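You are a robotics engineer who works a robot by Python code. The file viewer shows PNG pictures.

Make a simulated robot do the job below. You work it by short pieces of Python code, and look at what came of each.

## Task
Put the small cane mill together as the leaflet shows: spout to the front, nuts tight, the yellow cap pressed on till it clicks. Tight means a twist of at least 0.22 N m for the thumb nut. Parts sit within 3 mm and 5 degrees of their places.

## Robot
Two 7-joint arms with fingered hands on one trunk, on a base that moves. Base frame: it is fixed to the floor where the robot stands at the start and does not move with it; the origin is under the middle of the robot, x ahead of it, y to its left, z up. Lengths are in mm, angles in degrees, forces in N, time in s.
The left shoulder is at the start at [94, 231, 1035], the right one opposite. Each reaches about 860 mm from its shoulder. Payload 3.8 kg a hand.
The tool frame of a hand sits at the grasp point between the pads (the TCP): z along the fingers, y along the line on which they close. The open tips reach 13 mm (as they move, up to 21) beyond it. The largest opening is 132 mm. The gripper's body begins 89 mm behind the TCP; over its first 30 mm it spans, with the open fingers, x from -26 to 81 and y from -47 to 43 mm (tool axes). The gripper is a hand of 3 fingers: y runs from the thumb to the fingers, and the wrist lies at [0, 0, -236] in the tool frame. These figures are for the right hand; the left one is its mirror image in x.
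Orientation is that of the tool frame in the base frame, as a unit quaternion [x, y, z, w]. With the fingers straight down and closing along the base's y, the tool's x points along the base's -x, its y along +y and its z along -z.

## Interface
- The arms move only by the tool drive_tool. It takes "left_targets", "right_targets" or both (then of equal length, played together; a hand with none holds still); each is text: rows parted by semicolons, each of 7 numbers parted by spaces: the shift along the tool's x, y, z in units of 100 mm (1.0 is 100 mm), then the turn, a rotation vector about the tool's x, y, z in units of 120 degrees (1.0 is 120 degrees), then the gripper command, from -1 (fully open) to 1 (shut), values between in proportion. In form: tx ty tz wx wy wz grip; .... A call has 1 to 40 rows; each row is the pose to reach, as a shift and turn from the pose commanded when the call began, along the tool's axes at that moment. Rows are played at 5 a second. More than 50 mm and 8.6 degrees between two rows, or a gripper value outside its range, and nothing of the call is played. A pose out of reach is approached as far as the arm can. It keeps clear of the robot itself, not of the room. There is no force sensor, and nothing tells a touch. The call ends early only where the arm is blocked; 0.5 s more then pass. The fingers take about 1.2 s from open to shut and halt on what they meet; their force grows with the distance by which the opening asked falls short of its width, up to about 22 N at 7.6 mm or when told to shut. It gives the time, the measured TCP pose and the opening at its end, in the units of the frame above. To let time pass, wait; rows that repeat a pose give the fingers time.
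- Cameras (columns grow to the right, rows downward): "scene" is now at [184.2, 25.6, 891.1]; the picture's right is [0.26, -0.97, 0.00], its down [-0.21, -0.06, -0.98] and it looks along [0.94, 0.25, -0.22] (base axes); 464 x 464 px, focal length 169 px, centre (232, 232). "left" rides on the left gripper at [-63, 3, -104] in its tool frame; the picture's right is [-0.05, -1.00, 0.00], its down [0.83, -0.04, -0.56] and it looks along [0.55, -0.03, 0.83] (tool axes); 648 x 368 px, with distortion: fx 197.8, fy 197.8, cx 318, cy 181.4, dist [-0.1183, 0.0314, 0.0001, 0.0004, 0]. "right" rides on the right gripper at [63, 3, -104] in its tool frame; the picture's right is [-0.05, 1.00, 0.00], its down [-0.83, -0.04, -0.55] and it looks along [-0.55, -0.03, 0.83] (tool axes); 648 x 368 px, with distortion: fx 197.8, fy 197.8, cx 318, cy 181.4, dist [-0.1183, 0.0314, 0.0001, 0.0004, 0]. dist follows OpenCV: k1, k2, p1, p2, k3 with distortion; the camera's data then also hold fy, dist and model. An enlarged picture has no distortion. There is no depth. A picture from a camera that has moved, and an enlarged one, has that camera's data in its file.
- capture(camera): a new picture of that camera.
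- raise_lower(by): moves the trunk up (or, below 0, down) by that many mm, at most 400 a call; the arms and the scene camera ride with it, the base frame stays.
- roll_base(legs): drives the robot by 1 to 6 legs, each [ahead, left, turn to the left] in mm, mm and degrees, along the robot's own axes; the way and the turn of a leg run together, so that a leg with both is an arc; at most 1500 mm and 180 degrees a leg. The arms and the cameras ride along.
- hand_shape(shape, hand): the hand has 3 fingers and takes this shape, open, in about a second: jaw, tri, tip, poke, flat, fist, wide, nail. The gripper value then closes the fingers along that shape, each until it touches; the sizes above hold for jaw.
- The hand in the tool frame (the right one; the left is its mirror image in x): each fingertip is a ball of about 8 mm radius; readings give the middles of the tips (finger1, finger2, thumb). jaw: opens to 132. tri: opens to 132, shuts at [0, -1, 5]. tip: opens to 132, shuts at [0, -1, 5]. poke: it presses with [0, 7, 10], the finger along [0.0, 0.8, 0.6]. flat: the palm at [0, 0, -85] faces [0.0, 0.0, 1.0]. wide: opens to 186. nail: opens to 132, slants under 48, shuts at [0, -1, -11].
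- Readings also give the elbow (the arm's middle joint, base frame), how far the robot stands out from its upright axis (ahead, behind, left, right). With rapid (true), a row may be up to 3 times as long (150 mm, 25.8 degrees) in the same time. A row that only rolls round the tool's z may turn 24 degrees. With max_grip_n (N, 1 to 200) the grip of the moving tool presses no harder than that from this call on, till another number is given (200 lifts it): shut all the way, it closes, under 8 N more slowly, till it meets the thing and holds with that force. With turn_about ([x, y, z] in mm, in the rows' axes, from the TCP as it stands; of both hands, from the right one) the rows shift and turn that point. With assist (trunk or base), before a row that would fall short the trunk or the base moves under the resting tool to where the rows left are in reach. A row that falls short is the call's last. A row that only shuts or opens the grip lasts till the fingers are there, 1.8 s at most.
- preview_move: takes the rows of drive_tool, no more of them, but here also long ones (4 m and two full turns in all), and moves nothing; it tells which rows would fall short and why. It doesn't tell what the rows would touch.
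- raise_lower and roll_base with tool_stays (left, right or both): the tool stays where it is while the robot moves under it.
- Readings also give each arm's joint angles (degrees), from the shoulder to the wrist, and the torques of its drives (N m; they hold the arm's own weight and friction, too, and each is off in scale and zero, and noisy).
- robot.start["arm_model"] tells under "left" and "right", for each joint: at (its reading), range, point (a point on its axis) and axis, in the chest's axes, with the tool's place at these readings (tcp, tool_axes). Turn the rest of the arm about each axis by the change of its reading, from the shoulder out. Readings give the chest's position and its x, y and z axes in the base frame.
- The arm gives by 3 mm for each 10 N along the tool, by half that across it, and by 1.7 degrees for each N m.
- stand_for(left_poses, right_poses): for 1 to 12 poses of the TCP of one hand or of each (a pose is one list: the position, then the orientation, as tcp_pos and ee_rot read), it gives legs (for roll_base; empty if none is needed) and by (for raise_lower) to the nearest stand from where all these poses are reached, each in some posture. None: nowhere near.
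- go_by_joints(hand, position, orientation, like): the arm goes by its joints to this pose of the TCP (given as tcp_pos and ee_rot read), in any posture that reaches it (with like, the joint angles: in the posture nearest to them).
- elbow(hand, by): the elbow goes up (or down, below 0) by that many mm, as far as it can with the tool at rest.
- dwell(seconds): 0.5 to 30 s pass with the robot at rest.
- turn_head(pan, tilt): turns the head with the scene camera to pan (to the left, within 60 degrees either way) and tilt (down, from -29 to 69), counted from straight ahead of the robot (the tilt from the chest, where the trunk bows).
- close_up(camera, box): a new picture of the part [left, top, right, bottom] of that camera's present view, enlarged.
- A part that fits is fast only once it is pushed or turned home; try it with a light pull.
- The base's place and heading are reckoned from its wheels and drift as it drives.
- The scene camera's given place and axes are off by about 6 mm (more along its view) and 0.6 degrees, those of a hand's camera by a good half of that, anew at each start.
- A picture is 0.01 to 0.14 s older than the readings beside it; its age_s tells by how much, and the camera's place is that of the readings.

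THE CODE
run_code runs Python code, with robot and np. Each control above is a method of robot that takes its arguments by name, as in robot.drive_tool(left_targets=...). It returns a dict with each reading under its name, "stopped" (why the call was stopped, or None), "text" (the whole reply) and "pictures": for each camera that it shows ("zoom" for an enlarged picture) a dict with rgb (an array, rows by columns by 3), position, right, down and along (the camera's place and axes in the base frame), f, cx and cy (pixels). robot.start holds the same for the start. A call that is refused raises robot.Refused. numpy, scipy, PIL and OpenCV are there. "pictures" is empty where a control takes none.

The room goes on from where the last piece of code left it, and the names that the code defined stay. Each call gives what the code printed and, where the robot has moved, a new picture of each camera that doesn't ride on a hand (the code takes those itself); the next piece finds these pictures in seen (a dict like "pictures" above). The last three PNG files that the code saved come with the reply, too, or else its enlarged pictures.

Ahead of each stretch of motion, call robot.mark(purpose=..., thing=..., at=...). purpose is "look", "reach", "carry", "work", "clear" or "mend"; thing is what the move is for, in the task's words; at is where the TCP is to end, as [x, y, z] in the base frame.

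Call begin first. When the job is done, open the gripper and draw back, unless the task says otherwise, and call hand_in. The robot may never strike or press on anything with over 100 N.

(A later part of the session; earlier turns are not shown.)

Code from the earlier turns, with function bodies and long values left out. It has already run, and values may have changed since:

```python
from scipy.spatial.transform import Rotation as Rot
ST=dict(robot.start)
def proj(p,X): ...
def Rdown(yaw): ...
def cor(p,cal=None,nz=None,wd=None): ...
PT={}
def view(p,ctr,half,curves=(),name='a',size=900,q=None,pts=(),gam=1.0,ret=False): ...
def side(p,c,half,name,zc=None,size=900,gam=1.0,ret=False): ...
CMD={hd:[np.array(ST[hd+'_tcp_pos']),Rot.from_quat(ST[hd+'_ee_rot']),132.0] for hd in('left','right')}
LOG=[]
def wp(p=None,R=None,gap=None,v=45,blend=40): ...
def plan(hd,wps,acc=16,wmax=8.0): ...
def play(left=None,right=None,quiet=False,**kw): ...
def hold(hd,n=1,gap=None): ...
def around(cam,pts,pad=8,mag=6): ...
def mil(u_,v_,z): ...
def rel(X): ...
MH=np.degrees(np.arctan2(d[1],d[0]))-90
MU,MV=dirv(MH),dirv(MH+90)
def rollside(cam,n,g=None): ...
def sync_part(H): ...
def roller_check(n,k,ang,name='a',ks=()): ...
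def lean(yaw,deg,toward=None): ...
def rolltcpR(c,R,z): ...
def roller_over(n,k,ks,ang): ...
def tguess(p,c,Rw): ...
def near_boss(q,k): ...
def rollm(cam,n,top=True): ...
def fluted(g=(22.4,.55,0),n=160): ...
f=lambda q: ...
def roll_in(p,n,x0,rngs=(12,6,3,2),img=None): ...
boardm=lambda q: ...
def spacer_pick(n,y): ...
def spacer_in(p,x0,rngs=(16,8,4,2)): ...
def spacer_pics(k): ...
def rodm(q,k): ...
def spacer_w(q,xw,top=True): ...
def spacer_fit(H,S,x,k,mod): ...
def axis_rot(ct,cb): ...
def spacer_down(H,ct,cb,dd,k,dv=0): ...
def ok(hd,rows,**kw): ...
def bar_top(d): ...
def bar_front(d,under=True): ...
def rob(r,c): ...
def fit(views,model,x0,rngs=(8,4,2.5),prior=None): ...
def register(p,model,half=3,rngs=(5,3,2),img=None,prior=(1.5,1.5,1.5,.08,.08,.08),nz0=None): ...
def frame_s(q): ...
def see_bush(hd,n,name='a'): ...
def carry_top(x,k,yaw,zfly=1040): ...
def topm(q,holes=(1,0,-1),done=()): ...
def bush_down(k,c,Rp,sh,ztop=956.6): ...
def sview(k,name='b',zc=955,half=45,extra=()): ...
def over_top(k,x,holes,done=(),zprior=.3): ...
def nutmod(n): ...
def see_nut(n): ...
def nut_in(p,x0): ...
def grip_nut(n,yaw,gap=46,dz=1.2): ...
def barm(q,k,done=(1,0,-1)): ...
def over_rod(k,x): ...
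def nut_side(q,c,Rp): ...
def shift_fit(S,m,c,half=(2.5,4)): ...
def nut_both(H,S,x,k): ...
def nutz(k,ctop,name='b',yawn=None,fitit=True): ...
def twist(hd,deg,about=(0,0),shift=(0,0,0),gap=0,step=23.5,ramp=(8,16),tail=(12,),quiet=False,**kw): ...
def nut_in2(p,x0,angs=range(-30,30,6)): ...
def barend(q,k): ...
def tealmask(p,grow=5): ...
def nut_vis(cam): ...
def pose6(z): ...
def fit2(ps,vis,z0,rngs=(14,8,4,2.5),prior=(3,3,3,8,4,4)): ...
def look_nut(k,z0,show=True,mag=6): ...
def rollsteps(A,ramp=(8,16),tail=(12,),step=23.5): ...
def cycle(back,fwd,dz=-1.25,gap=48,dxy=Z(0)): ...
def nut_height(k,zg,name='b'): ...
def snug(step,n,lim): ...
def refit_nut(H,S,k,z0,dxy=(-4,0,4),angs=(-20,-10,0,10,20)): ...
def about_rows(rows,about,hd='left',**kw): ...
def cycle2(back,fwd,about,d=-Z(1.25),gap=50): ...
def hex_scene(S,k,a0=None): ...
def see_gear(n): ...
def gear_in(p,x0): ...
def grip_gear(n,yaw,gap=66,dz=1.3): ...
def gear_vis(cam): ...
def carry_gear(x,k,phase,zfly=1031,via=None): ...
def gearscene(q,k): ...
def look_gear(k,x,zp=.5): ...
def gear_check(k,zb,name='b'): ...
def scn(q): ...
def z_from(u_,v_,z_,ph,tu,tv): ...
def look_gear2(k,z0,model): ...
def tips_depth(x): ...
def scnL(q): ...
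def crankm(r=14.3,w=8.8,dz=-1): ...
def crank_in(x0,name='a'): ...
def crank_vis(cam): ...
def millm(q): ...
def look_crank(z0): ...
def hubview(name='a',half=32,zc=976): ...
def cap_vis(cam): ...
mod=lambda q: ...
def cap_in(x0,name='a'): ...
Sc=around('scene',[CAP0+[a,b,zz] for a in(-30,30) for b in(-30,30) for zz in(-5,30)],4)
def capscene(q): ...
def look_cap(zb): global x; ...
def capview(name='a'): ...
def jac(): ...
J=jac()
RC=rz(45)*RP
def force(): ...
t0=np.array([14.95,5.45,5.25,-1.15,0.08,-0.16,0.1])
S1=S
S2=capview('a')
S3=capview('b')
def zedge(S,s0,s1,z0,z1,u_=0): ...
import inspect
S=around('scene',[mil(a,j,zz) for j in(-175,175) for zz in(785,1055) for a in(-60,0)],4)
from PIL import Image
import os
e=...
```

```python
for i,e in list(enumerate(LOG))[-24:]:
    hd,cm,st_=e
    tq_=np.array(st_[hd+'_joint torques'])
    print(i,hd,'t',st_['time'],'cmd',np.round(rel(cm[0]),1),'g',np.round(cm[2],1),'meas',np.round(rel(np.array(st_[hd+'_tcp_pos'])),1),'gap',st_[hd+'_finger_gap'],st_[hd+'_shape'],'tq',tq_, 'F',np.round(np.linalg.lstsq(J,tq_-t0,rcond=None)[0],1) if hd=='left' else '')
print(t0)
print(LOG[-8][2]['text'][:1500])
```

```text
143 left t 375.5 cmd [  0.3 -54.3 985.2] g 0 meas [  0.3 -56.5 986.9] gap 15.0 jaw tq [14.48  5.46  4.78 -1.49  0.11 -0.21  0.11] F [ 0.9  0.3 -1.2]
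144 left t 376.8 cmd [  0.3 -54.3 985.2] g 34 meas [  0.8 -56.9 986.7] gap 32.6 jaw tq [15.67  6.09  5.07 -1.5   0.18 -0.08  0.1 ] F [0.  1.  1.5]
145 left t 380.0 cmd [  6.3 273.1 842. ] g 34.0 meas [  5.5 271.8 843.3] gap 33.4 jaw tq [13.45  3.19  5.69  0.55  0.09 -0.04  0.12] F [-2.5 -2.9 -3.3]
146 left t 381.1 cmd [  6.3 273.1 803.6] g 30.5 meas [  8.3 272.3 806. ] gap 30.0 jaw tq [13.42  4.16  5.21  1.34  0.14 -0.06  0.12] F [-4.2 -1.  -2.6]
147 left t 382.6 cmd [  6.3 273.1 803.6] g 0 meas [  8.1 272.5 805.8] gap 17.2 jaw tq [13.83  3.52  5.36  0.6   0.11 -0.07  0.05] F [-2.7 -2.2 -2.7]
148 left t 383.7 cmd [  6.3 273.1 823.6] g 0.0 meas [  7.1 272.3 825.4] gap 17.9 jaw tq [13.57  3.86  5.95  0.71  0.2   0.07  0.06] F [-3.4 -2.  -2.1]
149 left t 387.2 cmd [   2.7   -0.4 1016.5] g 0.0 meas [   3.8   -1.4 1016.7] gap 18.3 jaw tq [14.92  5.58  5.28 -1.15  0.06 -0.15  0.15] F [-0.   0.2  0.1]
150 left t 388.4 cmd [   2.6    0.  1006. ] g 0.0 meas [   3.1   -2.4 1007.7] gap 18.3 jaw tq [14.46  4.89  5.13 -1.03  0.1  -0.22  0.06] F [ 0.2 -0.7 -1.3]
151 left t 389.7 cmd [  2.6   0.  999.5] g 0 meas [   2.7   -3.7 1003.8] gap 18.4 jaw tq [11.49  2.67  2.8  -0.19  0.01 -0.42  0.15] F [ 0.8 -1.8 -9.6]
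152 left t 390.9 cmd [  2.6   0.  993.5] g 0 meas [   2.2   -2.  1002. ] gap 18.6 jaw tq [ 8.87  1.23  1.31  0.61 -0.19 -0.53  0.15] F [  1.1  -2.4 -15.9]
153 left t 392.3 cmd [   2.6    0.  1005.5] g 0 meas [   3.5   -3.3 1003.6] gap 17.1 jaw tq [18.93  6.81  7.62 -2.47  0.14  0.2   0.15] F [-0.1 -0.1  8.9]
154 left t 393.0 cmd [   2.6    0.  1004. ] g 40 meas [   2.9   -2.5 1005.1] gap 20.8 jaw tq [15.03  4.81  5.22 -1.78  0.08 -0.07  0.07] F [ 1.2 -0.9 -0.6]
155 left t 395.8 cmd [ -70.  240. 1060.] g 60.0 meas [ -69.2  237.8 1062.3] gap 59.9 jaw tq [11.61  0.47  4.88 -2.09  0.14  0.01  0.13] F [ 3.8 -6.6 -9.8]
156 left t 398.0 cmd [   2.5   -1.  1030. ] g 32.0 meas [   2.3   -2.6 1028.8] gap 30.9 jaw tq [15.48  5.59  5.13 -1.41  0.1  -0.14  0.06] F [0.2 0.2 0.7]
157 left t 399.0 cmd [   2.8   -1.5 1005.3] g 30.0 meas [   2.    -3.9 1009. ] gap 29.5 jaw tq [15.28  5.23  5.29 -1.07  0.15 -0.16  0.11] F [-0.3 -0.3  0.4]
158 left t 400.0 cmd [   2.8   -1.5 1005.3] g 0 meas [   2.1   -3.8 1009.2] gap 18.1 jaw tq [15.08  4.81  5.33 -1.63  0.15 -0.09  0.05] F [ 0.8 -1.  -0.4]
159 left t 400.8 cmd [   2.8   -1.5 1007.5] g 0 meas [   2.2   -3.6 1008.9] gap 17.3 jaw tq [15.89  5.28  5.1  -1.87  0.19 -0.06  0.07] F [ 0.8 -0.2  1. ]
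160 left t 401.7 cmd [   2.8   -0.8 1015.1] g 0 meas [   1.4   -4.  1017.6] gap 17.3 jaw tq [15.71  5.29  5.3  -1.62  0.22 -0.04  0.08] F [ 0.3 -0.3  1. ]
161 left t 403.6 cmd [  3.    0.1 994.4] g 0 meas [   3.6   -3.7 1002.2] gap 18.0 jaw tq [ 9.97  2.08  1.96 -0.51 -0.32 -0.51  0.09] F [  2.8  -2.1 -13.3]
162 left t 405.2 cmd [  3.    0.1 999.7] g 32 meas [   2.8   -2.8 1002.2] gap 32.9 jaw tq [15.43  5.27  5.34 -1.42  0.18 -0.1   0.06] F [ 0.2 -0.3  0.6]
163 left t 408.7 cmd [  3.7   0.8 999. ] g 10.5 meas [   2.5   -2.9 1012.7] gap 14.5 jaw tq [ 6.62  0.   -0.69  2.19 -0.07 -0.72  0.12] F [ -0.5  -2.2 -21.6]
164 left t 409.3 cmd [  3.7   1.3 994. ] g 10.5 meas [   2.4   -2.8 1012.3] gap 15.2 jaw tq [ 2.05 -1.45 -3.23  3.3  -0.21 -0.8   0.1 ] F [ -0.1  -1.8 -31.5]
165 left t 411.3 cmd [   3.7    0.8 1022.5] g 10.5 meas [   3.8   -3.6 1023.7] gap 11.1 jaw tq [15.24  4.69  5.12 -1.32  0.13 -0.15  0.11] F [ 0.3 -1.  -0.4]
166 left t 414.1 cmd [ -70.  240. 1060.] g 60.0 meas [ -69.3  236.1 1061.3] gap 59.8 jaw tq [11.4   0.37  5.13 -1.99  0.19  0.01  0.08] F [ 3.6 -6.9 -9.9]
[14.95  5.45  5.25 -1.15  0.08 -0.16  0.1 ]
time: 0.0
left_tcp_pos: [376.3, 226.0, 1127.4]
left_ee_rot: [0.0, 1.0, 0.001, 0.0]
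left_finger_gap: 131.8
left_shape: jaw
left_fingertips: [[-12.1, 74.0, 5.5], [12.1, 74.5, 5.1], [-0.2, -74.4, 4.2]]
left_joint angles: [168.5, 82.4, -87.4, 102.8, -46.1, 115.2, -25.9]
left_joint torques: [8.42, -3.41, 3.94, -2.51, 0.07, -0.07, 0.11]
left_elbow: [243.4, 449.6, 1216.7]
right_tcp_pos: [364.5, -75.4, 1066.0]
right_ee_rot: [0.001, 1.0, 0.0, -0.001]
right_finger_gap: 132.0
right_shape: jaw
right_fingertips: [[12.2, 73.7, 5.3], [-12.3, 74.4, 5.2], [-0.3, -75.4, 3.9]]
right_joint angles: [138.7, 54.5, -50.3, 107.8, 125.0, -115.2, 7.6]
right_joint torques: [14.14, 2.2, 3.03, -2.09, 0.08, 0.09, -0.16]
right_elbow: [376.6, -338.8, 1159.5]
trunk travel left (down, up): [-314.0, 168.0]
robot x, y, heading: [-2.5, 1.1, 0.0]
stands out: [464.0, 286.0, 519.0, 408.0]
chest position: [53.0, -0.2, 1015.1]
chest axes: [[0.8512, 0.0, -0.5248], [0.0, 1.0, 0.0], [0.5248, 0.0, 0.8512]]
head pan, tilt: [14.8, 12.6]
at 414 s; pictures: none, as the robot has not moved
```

```python
for n_ in ('Sc','Lf','S1','S2','S3','H6','H'):
    q_=globals()[n_]; print(n_,{k:(np.shape(v) if hasattr(v,'shape') and np.size(v)>4 else v) for k,v in q_.items() if k not in('text',)})
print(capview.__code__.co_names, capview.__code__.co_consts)
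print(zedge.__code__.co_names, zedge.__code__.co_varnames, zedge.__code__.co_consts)
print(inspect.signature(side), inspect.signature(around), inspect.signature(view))
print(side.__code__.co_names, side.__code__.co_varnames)
print(sorted(os.listdir('.'))[:60])
```

```text
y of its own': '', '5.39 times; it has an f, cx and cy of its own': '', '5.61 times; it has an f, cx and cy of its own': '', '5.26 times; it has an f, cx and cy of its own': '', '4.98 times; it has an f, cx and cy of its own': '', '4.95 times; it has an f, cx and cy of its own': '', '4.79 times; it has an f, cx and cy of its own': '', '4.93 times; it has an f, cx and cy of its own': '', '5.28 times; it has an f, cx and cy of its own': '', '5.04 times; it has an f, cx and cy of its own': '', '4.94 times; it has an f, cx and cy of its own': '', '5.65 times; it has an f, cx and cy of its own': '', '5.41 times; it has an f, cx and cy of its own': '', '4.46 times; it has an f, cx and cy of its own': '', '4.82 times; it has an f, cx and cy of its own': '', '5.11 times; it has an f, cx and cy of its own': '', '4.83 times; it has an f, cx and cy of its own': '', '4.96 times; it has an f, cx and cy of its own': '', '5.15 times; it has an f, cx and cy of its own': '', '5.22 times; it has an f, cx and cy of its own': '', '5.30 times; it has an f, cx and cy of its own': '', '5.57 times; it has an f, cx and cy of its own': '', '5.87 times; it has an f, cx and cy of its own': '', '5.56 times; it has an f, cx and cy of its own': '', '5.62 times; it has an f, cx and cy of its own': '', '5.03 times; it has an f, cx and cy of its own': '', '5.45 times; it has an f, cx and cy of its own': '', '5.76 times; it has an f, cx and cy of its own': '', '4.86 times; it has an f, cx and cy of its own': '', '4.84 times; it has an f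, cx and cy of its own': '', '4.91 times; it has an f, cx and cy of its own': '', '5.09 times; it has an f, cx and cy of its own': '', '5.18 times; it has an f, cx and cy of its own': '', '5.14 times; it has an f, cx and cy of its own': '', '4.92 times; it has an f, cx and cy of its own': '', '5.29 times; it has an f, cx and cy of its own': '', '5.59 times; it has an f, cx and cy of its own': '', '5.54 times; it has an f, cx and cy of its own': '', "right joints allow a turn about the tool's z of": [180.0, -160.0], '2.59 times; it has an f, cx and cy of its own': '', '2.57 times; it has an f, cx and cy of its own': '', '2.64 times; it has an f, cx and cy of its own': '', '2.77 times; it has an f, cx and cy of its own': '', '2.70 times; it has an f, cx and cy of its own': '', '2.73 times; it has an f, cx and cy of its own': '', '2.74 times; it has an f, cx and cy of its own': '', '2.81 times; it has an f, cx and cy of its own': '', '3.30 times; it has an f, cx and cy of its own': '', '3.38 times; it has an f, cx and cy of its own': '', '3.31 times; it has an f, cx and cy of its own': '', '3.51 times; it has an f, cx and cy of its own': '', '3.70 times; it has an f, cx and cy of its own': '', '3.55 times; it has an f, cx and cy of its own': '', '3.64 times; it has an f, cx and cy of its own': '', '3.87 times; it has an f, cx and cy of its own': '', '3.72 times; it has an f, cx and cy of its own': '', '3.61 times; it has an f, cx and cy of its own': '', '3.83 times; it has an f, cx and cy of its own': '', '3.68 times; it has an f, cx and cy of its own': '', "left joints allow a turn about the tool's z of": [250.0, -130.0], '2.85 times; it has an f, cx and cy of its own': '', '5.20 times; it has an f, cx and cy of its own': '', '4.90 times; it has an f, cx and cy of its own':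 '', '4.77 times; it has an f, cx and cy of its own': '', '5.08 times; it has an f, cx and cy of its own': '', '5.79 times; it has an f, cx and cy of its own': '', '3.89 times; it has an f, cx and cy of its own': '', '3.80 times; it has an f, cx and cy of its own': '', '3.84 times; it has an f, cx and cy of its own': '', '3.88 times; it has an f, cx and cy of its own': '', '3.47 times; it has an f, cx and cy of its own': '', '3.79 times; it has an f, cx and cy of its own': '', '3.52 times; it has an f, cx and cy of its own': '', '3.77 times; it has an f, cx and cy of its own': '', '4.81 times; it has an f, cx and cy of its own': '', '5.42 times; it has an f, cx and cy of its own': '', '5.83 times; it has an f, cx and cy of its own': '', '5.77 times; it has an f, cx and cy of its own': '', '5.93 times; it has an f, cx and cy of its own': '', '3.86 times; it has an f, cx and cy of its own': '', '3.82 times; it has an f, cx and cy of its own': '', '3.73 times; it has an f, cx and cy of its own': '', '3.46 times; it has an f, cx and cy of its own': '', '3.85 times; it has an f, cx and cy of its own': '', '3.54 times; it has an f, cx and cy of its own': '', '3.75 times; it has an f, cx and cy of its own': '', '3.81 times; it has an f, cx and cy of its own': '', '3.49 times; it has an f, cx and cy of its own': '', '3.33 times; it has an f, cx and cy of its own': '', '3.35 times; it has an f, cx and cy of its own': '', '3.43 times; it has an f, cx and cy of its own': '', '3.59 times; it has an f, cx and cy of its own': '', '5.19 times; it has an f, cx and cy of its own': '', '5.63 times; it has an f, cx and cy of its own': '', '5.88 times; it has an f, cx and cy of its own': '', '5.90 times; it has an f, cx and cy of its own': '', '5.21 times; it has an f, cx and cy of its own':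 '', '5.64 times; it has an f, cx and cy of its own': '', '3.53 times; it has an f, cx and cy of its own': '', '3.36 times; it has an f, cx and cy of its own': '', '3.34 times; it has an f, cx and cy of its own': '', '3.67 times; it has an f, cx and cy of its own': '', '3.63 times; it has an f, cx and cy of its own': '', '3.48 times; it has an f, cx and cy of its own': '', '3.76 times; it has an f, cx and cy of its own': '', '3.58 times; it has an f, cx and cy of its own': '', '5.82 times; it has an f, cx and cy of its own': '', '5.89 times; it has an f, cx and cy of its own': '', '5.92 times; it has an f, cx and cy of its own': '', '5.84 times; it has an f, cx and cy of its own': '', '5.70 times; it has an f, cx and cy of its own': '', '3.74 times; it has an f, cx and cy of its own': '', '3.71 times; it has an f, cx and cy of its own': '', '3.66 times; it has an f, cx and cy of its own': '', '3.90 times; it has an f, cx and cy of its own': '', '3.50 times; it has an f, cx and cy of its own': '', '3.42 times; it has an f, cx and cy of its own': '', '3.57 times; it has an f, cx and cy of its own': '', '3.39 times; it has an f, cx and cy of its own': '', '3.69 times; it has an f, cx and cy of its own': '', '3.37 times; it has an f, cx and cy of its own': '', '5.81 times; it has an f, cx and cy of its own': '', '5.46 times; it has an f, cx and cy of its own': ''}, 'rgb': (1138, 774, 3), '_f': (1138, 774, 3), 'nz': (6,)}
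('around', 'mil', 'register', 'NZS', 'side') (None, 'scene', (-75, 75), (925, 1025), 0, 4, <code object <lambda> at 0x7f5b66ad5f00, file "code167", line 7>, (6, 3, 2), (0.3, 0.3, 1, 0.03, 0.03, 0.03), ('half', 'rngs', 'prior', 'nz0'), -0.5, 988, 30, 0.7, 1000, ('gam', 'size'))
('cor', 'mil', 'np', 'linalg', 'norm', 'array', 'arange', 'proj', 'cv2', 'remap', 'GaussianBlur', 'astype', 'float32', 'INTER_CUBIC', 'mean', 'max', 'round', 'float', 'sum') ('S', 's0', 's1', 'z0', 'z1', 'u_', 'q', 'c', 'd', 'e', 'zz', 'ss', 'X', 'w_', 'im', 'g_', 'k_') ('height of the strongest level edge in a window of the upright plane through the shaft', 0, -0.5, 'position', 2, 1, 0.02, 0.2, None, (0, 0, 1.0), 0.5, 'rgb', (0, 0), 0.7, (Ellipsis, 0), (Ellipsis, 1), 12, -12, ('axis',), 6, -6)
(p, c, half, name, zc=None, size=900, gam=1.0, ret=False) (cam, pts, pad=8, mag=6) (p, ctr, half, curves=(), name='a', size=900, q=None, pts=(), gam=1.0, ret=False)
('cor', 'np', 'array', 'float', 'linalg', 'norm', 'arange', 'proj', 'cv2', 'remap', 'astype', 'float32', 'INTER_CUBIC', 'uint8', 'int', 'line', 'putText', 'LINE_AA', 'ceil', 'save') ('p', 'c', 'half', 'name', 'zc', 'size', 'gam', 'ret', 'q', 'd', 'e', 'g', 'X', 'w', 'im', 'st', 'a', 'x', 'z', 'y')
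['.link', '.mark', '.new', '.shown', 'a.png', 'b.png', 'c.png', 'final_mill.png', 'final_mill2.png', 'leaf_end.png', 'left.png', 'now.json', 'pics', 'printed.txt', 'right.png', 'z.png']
at 414 s; pictures: none, as the robot has not moved
```

```python
Snow=capview('b')
PICS=dict(Sc=Sc,S1=S1,S2=S2,S3=S3,now=Snow)
for n_,q_ in PICS.items():
    print(n_,q_['rgb'].shape,[k for k in q_ if k not in('rgb',)][:14], q_.get('st',{}).get('time') if isinstance(q_.get('st',None),dict) else None, np.round(q_['position'],1), np.round(q_.get('nz',np.zeros(6)),2))
ims_=[]
for n_ in ('Sc','S1','S2','S3'):
    im_=side(PICS[n_],mil(0,-0.5,988),40,'c',zc=988,size=640,gam=0.7,ret=True)
    ims_.append(np.asarray(im_))
Image.fromarray(np.vstack([np.hstack(ims_[:2]),np.hstack(ims_[2:])]).astype(np.uint8)).save('cmp.png')
```

```text
register scene [ 0.54  1.44 -0.24 -0.06  0.01  0.08] inl 0.24
Sc (467, 534, 3) ['position', 'right', 'down', 'along', 'f', 'cx', 'cy', 'age_s', 'cam', 'st', 'nz'] 382.6 [ 401.1 -243.4  980.1] [ 0.55  1.35 -0.4  -0.06  0.01  0.08]
S1 (568, 758, 3) ['position', 'right', 'down', 'along', 'f', 'cx', 'cy', 'age_s', 'cam', 'st', '_f', 'nz'] 408.7 [ 400.2 -243.2  983.9] [ 0.58  1.4  -0.16 -0.06  0.01  0.08]
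S2 (566, 757, 3) ['position', 'right', 'down', 'along', 'f', 'cx', 'cy', 'age_s', 'cam', 'st', '_f', 'nz'] 409.3 [ 399.8 -243.4  984.1] [ 0.58  1.45 -0.26 -0.06  0.01  0.08]
S3 (572, 763, 3) ['position', 'right', 'down', 'along', 'f', 'cx', 'cy', 'age_s', 'cam', 'st', '_f', 'nz'] 411.3 [ 401.4 -243.2  983.5] [ 0.58  1.31 -0.23 -0.07  0.01  0.08]
now (582, 769, 3) ['position', 'right', 'down', 'along', 'f', 'cx', 'cy', 'age_s', 'cam', 'st', '_f', 'nz'] 414.1 [ 401.  -243.4  979.5] [ 0.54  1.44 -0.24 -0.06  0.01  0.08]
at 414 s; pictures: b.png, cmp.png
```

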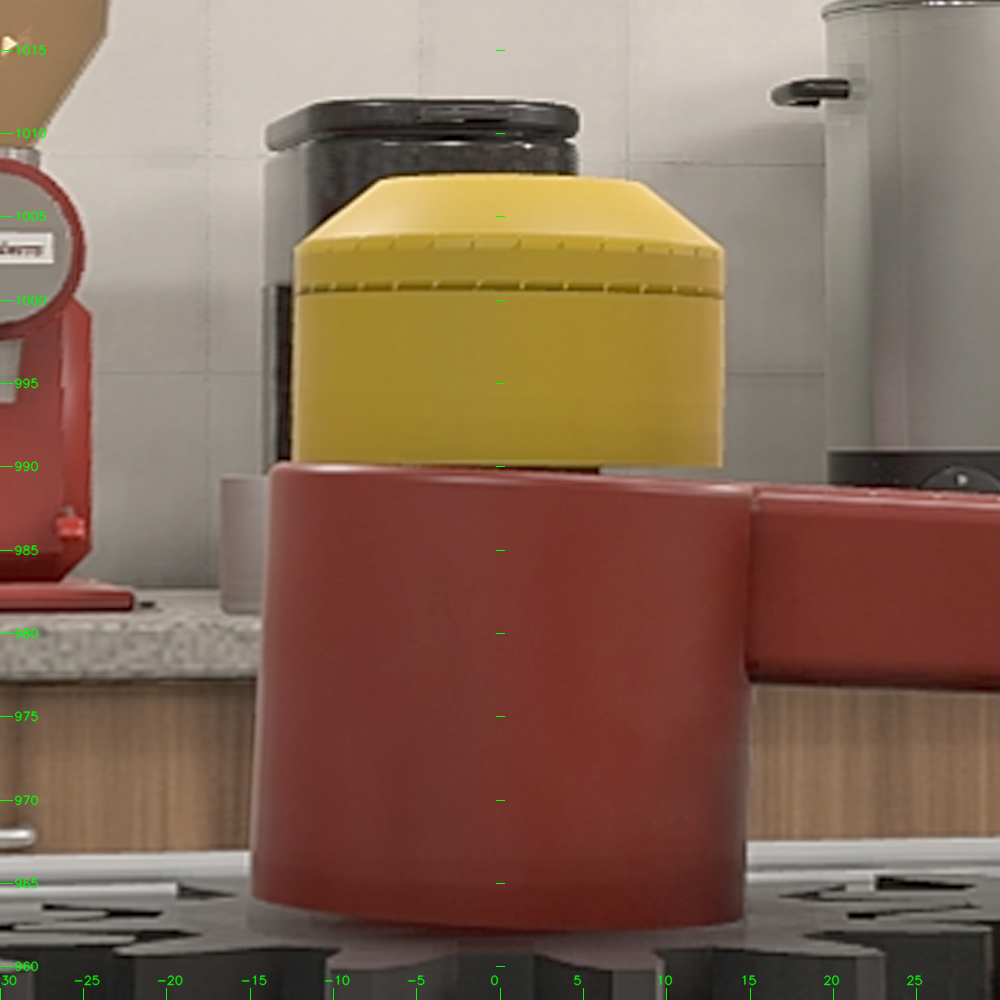

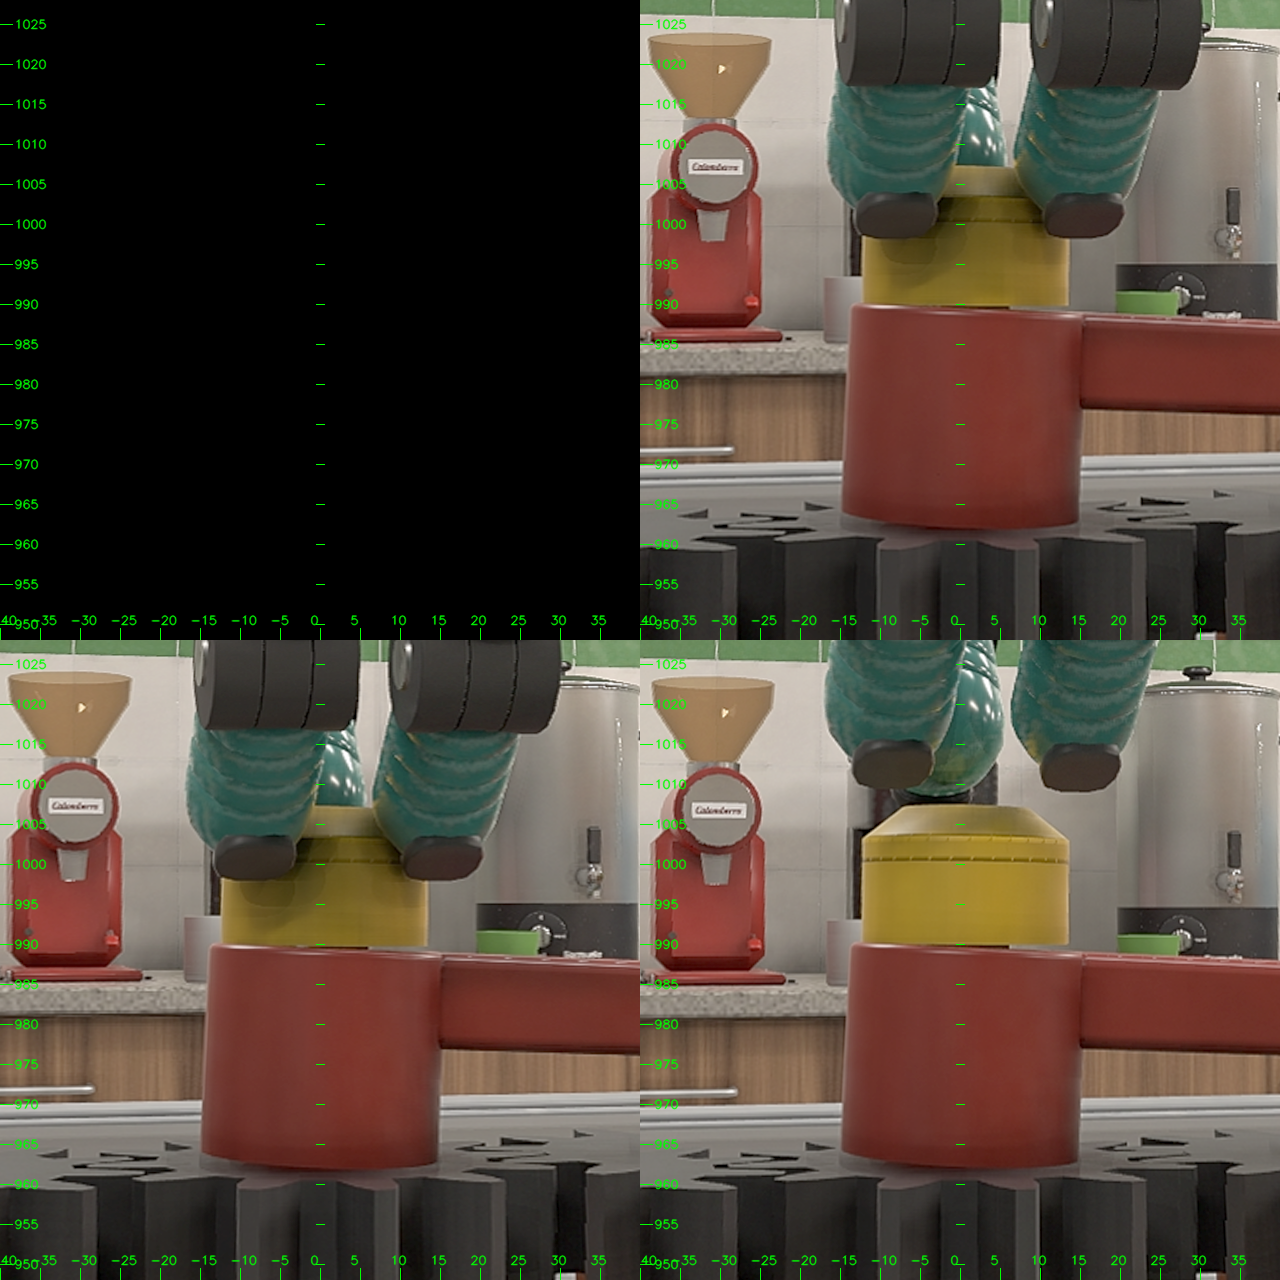

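```python
def edgez(S,s0,s1,z0,z1,u_=0,sign=0):
    q=cor(S)
    c=mil(u_,-0.5,0); d=c[:2]-q['position'][:2]; d/=np.linalg.norm(d); e=np.array([d[1],-d[0],0])
    zz=np.arange(z0,z1,0.02); ss=np.arange(s0,s1,0.2)
    X=c[None,None,:]+ss[None,:,None]*e+zz[:,None,None]*np.array([0,0,1.])
    w_=proj(q,X.reshape(-1,3)).reshape(len(zz),len(ss),2)
    import cv2
    im=cv2.remap(cv2.GaussianBlur(S['rgb'].astype(np.float32),(0,0),0.7),w_[...,0].astype(np.float32),w_[...,1].astype(np.float32),cv2.INTER_CUBIC).mean(1)
    g=np.linalg.norm(im[12:]-im[:-12],axis=1); k=g>0.6*g.max()
    return round(float((zz[6:-6]*g*k).sum()/(g*k).sum()),2)
wins={'cap bot R':(8,12,989.4,991),'cap top':(-2,3,1006.3,1009),'hub top L':(-13.3,-12.5,989,991),'arm top 20':(17,21,987.5,989.6),'arm top 45':(43,47,986,988.8),'arm top 65':(62,68,985,988),'arm bot 20':(17,22,976,978.3),'arm bot 45':(42,48,974.5,977.5),'arm bot 65':(62,68,973.5,976.6),'hub bot R':(6,11,961.2,963.4),'hub bot L':(-12,-8,962,964.4),'gear':(-8,-5,959.5,961.6)}
for k_,w in wins.items():
    print(f'{k_:12s}',[zedge(PICS[n_],*w) for n_ in('S1','S2','S3','now')],[edgez(PICS[n_],*w) for n_ in('S1','S2','S3','now')])
ims_=[np.asarray(side(PICS[n_],mil(0,-0.5,988),75,'c',zc=988,size=1200,gam=0.7,ret=True))[350:900] for n_ in('S2','S3')]
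Image.fromarray(np.vstack(ims_).astype(np.uint8)).save('cmp.png')
```

```text
cap bot R    [989.78, 989.73, 989.92, 989.98] [989.88, 989.83, 990.03, 990.09]
cap top      [1007.28, 1007.27, 1007.45, 1007.54] [1007.38, 1007.35, 1007.53, 1007.62]
hub top L    [989.7, 989.66, 989.81, 990.3] [989.79, 989.73, 989.91, 990.4]
arm top 20   [987.88, 987.85, 987.9, 988.11] [988.18, 987.94, 987.99, 988.36]
arm top 45   [986.99, 986.86, 986.77, 987.15] [987.12, 987.13, 987.01, 987.24]
arm top 65   [986.87, 986.96, 986.86, 986.63] [986.86, 987.05, 986.82, 986.86]
arm bot 20   [976.67, 976.67, 976.76, 976.79] [976.77, 976.77, 976.86, 976.89]
arm bot 45   [975.87, 975.91, 975.9, 975.82] [975.96, 976.01, 976.0, 975.91]
arm bot 65   [975.25, 975.33, 975.25, 975.08] [975.35, 975.43, 975.35, 975.18]
hub bot R    [961.92, 961.93, 962.02, 962.21] [962.04, 962.04, 962.13, 962.32]
hub bot L    [962.96, 962.95, 963.14, 963.2] [963.0, 962.96, 963.12, 963.24]
gear         [960.78, 960.82, 959.66, 959.95] [959.84, 960.4, 959.7, 960.08]
at 414 s; pictures: cmp.png
```

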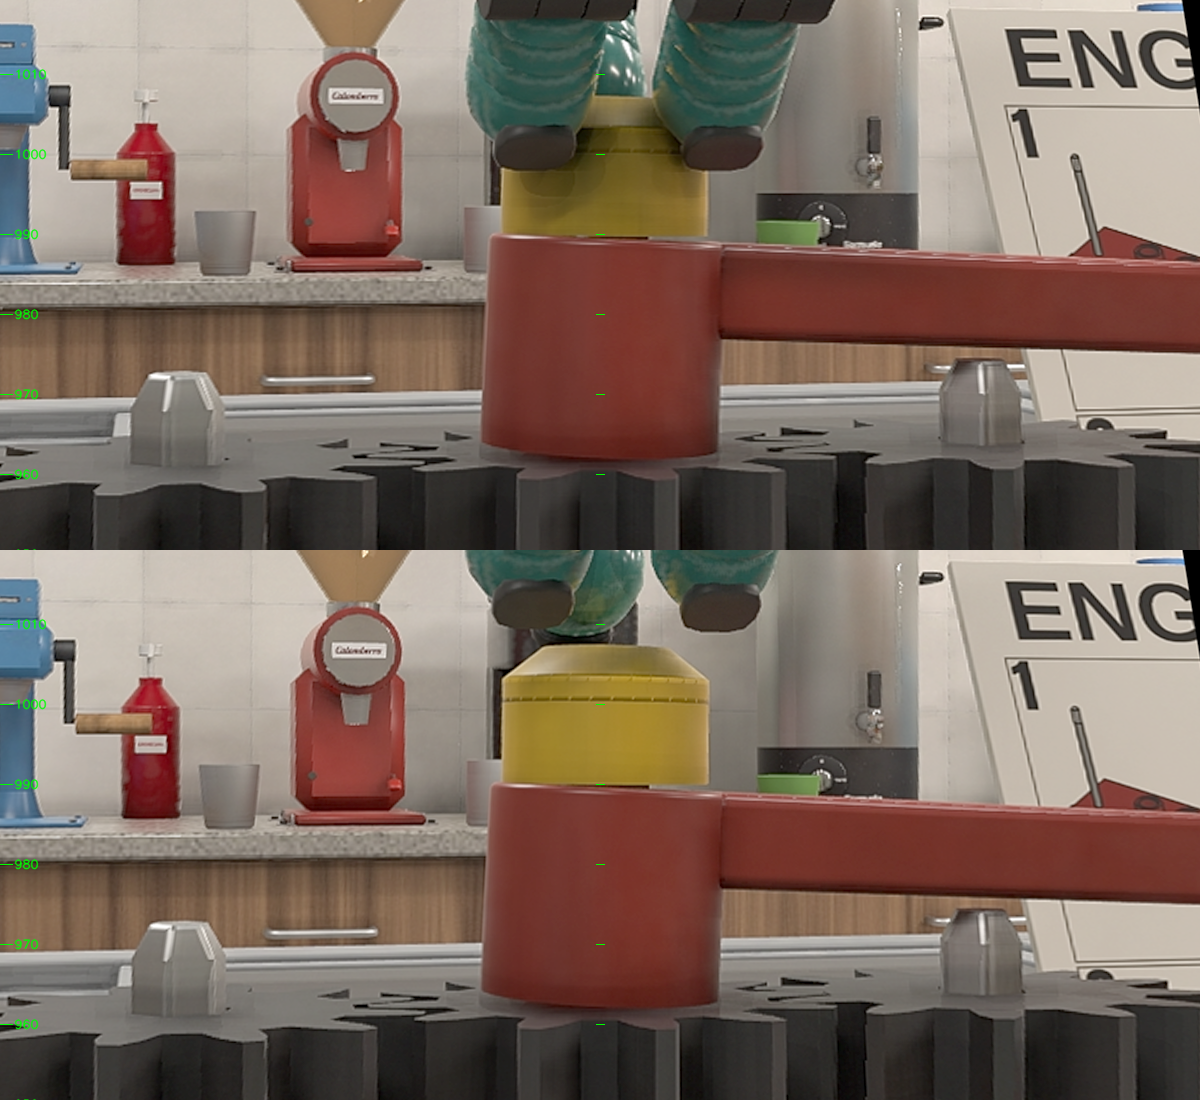

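```python
def brief(v,n=300):
    s=repr(v); return s if len(s)<n else s[:n]+'...'
for n_ in ('ZS','SH','HEX','RL','ROLL','PR','GEARS','CH','CRP','CAP0','PCAP','KF','ROD'):
    print(n_,brief(globals()[n_],420))
for f_n in ('shaftm','rollm','rollside','capscene','cap_vis','crank_vis','look_cap','look_crank','hubview','scnL','gearscene'):
    def cs(c):
        o=[]
        for k in c.co_consts:
            if hasattr(k,'co_consts'): o+=cs(k)
            elif isinstance(k,(int,float,tuple)): o.append(k)
        return o
    print(f_n,brief(cs(globals()[f_n].__code__),420))
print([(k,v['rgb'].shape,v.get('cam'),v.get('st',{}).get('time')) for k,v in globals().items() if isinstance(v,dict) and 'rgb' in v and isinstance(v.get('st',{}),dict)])
```

```text
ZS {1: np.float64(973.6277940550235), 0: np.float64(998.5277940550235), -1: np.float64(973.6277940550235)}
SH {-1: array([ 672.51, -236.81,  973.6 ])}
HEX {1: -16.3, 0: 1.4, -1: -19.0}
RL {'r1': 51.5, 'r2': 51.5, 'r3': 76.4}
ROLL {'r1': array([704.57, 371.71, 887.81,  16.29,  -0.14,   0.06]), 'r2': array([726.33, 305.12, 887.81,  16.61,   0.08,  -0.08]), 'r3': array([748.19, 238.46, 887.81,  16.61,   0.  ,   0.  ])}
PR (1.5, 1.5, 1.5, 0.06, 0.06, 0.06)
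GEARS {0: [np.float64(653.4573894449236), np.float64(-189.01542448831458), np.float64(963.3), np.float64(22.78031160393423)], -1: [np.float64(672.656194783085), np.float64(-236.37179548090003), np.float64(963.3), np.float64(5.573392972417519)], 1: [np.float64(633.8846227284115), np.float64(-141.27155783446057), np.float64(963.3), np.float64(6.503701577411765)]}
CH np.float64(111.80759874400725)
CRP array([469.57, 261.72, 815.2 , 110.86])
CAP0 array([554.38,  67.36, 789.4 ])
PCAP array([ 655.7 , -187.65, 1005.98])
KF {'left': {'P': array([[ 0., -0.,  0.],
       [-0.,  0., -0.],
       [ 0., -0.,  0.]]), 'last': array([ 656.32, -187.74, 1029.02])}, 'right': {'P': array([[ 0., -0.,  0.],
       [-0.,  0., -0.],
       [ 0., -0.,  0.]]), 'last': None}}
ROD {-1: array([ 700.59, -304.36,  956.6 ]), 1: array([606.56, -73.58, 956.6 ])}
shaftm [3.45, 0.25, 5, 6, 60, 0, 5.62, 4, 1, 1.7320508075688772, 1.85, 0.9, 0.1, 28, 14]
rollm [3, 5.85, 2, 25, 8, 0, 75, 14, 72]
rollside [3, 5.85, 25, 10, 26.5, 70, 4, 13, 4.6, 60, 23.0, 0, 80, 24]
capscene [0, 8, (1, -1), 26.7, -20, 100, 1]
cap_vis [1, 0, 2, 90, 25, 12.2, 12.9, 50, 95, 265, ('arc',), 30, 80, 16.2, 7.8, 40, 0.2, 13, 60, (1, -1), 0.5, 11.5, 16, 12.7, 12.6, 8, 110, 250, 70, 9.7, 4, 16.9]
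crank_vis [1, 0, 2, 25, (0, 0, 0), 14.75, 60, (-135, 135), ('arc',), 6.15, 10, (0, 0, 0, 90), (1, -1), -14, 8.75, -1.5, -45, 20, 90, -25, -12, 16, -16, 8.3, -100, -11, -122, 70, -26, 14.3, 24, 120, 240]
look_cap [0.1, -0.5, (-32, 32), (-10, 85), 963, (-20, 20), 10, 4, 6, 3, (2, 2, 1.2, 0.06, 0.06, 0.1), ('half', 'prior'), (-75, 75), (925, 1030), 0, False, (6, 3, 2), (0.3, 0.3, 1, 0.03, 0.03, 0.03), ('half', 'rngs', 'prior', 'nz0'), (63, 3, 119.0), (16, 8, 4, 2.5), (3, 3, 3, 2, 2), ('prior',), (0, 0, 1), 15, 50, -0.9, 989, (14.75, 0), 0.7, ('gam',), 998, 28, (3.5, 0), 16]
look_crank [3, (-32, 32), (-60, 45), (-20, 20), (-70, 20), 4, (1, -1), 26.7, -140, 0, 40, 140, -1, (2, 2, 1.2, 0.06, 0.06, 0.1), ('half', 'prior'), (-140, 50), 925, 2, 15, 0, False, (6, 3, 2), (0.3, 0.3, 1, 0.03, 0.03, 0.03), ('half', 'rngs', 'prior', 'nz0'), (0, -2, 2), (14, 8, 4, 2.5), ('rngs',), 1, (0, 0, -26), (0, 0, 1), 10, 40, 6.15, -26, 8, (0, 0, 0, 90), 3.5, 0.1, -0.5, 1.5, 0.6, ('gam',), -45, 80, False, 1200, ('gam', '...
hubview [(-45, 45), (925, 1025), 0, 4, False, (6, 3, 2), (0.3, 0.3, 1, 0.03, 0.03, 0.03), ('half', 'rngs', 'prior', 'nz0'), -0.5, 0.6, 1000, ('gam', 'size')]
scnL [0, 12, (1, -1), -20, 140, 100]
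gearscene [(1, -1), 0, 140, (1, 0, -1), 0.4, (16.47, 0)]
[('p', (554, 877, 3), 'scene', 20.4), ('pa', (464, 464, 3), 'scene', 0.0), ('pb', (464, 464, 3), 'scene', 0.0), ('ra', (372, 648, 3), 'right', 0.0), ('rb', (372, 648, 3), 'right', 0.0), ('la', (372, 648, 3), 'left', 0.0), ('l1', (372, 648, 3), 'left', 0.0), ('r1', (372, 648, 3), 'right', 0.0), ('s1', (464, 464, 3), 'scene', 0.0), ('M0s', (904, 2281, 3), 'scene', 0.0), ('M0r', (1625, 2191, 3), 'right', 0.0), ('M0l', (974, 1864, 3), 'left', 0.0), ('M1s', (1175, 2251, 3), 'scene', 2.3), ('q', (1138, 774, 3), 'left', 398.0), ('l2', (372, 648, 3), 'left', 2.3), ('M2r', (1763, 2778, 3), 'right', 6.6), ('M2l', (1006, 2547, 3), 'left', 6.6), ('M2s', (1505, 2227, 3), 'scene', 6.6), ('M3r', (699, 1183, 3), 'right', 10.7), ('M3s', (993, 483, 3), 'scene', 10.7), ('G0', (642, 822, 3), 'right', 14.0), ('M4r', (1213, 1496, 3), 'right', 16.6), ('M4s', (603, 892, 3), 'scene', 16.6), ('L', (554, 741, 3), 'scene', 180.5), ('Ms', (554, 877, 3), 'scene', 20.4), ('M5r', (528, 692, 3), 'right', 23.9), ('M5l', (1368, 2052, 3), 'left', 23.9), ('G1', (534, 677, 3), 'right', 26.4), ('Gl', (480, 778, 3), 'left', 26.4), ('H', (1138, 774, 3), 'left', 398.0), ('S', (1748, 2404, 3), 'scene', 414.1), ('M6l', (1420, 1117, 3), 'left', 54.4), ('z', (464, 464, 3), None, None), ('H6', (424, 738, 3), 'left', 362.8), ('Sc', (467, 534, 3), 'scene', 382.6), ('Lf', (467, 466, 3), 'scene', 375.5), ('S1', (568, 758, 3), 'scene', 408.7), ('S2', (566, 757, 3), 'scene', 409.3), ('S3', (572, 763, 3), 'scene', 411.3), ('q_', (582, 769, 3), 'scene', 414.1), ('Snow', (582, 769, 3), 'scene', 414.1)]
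at 414 s; pictures: none, as the robot has not moved
```

```python
Sh=around('scene',[mil(0,j,zz) for j in(-150,75) for zz in(925,1060)],4)
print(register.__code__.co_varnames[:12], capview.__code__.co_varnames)
Sh['nz']=Snow['nz']
side(Sh,mil(0,-112,1010),50,'a',zc=1010,size=900,gam=0.7)
for hd_ in('left','right'):
    print(hd_,np.round(rel(CMD[hd_][0]),1),np.round(CMD[hd_][1].as_matrix(),2).tolist(),CMD[hd_][2])
print({k:ST[k] for k in('robot x, y, heading','right_joint angles','left_joint angles','right_elbow','left_elbow','chest position','right_shape','right_finger_gap')})
print(np.round(RC.as_matrix(),3),MH)
pr=robot.capture(camera='right')['pictures']['right']; pl=robot.capture(camera='left')['pictures']['left']
Image.fromarray(np.vstack([pr['rgb'],pl['rgb']])).resize((1100,int(1100*2*pr['rgb'].shape[0]/648)),Image.LANCZOS).save('cmp.png')
```

```text
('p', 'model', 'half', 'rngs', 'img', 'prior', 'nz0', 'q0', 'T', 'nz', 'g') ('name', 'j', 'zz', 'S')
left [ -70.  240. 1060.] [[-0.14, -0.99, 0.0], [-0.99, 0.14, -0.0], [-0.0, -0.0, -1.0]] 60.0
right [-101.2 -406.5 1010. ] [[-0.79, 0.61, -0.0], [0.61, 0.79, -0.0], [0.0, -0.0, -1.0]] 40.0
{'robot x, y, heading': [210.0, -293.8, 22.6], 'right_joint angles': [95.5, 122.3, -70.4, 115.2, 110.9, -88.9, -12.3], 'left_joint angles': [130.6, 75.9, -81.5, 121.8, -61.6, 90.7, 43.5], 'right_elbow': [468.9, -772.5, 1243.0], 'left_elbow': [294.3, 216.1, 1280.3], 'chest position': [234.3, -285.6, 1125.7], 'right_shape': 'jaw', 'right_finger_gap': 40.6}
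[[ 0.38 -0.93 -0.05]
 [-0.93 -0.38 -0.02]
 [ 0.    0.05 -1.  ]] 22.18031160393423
at 414 s; pictures: a.png, cmp.png
```

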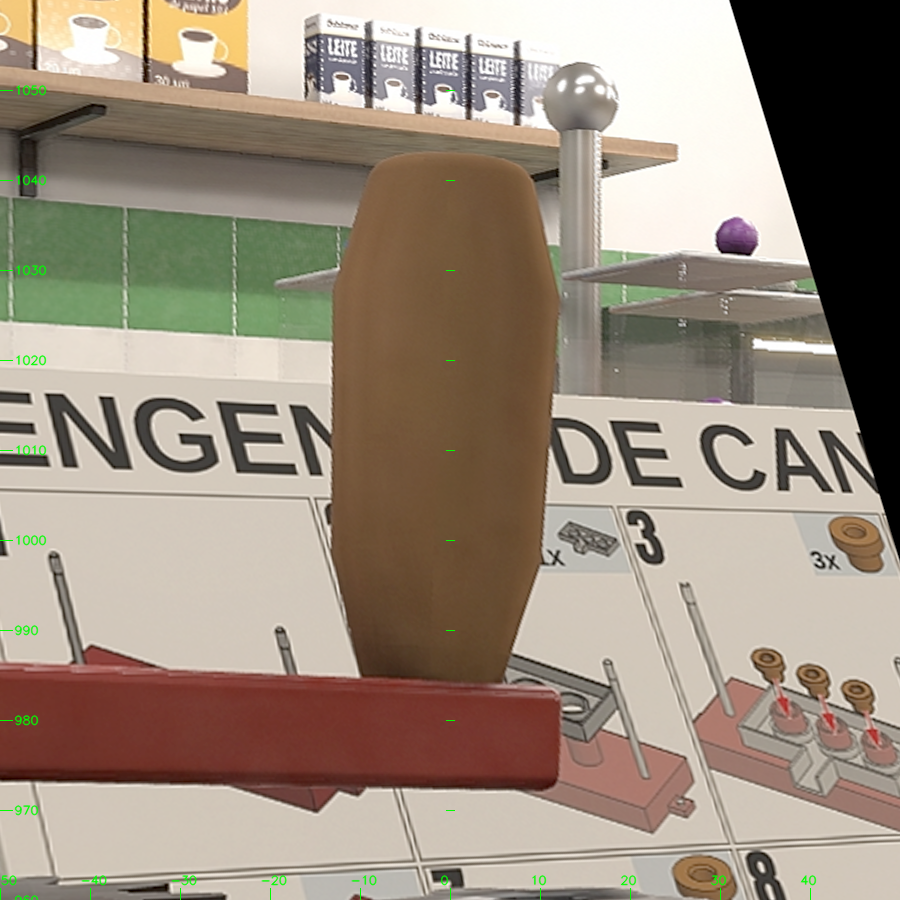

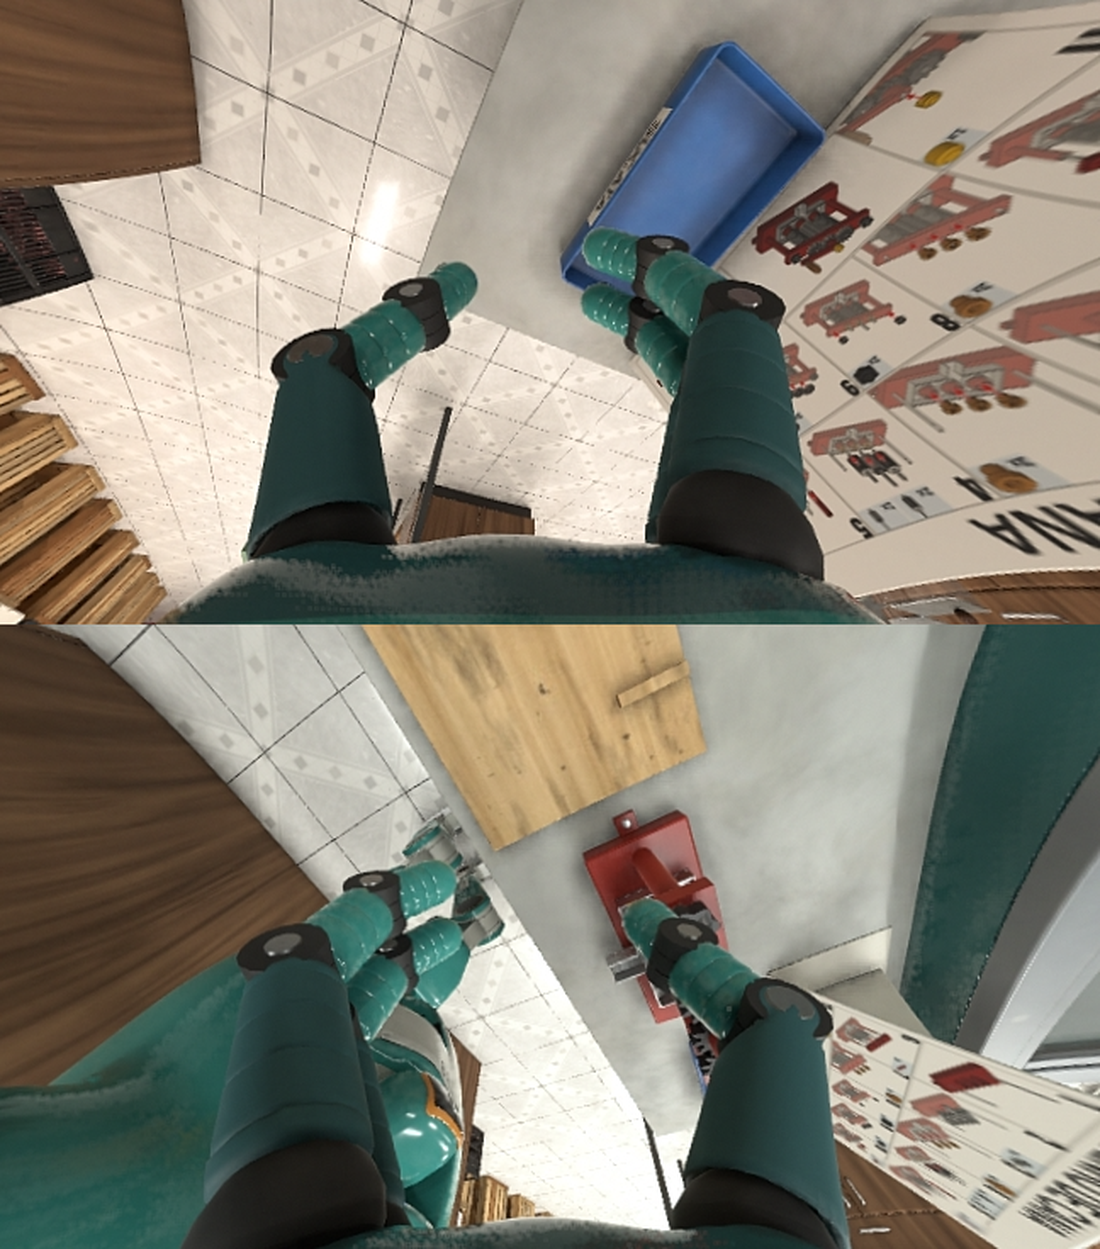

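```python
print([ (k,np.round(rel(np.array(v[:3],float)),0).tolist()) for k,v in PT.items() if np.size(v)>=3 and np.ndim(v)==1][:40])
U3=np.array([MU[0],MU[1],0.]) ; V3=np.array([MV[0],MV[1],0.])
print(U3,V3)
RH=Rot.from_rotvec(U3*np.radians(40))*Rdown(MH-90)
print(np.round(RH.as_matrix(),2))
zh=RH.as_matrix()[:,2]
PH=mil(2.0,-112.3,1015)-5*zh
pre=PH-55*zh
rR=plan('right',[wp(pre,RH,50,v=45,blend=40),wp(PH-14*zh,RH,50,v=25,blend=0)])
rL=plan('left',[wp(mil(3.7,3.0,1058),RC,12,v=38,blend=25),wp(mil(3.7,3.0,1027),RC,10.5,v=18,blend=0)])
print(len(rR),len(rL))
for r_ in rR: print('R',np.round(rel(r_[0]),1),round(r_[2],1),np.round(r_[1].as_matrix()[:,2],2))
for r_ in rL: print('L',np.round(rel(r_[0]),1),round(r_[2],1))
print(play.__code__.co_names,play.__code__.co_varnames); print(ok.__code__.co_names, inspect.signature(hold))
```

```text
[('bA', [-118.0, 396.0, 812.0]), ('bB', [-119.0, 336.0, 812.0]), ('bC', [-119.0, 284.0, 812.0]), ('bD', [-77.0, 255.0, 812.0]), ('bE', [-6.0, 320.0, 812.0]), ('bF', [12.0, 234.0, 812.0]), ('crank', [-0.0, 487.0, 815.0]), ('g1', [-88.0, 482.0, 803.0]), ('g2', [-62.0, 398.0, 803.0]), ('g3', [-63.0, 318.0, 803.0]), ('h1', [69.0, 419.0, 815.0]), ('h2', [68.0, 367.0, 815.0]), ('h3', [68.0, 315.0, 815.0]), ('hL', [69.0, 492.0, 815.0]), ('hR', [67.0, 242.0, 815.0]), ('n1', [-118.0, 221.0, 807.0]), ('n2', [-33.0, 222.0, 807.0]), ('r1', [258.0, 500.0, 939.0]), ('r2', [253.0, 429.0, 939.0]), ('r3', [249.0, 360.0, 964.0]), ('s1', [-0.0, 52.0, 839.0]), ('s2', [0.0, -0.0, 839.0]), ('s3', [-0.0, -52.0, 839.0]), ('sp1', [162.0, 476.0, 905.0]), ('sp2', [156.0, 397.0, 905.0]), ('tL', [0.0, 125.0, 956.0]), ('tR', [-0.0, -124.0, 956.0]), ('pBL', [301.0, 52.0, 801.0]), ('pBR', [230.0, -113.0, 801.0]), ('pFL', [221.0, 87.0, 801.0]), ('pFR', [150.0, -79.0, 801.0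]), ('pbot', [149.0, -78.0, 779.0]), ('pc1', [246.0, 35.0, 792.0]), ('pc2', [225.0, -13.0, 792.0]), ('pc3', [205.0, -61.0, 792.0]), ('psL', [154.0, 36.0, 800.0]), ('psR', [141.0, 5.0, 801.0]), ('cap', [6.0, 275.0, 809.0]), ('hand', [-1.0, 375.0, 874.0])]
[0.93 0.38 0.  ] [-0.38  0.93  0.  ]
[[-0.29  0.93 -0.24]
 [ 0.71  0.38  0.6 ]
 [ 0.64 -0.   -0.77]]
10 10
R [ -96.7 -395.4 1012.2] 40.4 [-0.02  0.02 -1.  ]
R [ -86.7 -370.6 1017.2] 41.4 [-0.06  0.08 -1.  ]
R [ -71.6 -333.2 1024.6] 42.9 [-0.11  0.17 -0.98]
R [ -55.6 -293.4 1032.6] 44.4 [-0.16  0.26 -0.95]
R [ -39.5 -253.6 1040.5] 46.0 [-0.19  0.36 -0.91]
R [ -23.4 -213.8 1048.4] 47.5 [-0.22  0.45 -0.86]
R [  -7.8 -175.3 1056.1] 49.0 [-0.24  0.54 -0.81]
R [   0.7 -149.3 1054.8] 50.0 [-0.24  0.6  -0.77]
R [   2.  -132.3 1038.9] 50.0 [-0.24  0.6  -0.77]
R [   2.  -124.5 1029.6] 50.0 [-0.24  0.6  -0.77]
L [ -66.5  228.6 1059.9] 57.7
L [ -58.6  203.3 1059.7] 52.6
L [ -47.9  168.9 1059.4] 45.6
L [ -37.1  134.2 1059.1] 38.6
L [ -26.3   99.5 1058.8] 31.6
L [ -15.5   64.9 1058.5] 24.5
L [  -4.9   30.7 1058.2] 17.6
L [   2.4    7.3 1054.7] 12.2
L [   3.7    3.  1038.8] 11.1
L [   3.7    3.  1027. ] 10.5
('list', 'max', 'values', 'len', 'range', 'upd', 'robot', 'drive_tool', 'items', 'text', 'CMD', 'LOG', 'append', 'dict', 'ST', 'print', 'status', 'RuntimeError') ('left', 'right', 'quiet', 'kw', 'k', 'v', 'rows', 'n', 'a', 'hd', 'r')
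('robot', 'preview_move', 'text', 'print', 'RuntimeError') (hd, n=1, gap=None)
at 414 s; pictures: none, as the robot has not moved
```

```python
def ray_(p,px):
    d=np.array(p['along'])+np.array(p['right'])*(px[0]-p['cx'])/p['f']+np.array(p['down'])*(px[1]-p['cy'])/p['f']
    return np.array(p['position'],float),d
k_=S['rgb'].shape[1]/1300
for px in((880,686),(1000,675)):
    o_,d_=ray_(S,np.array(px)*k_); print('foot',np.round(rel(o_+d_*(779-o_[2])/d_[2]),0))
ok('right',rR); ok('left',rL)
print('ok')
```

```text
foot [ 124. -162.  779.]
foot [ 117. -274.  779.]
ok
at 414 s; pictures: scene
```

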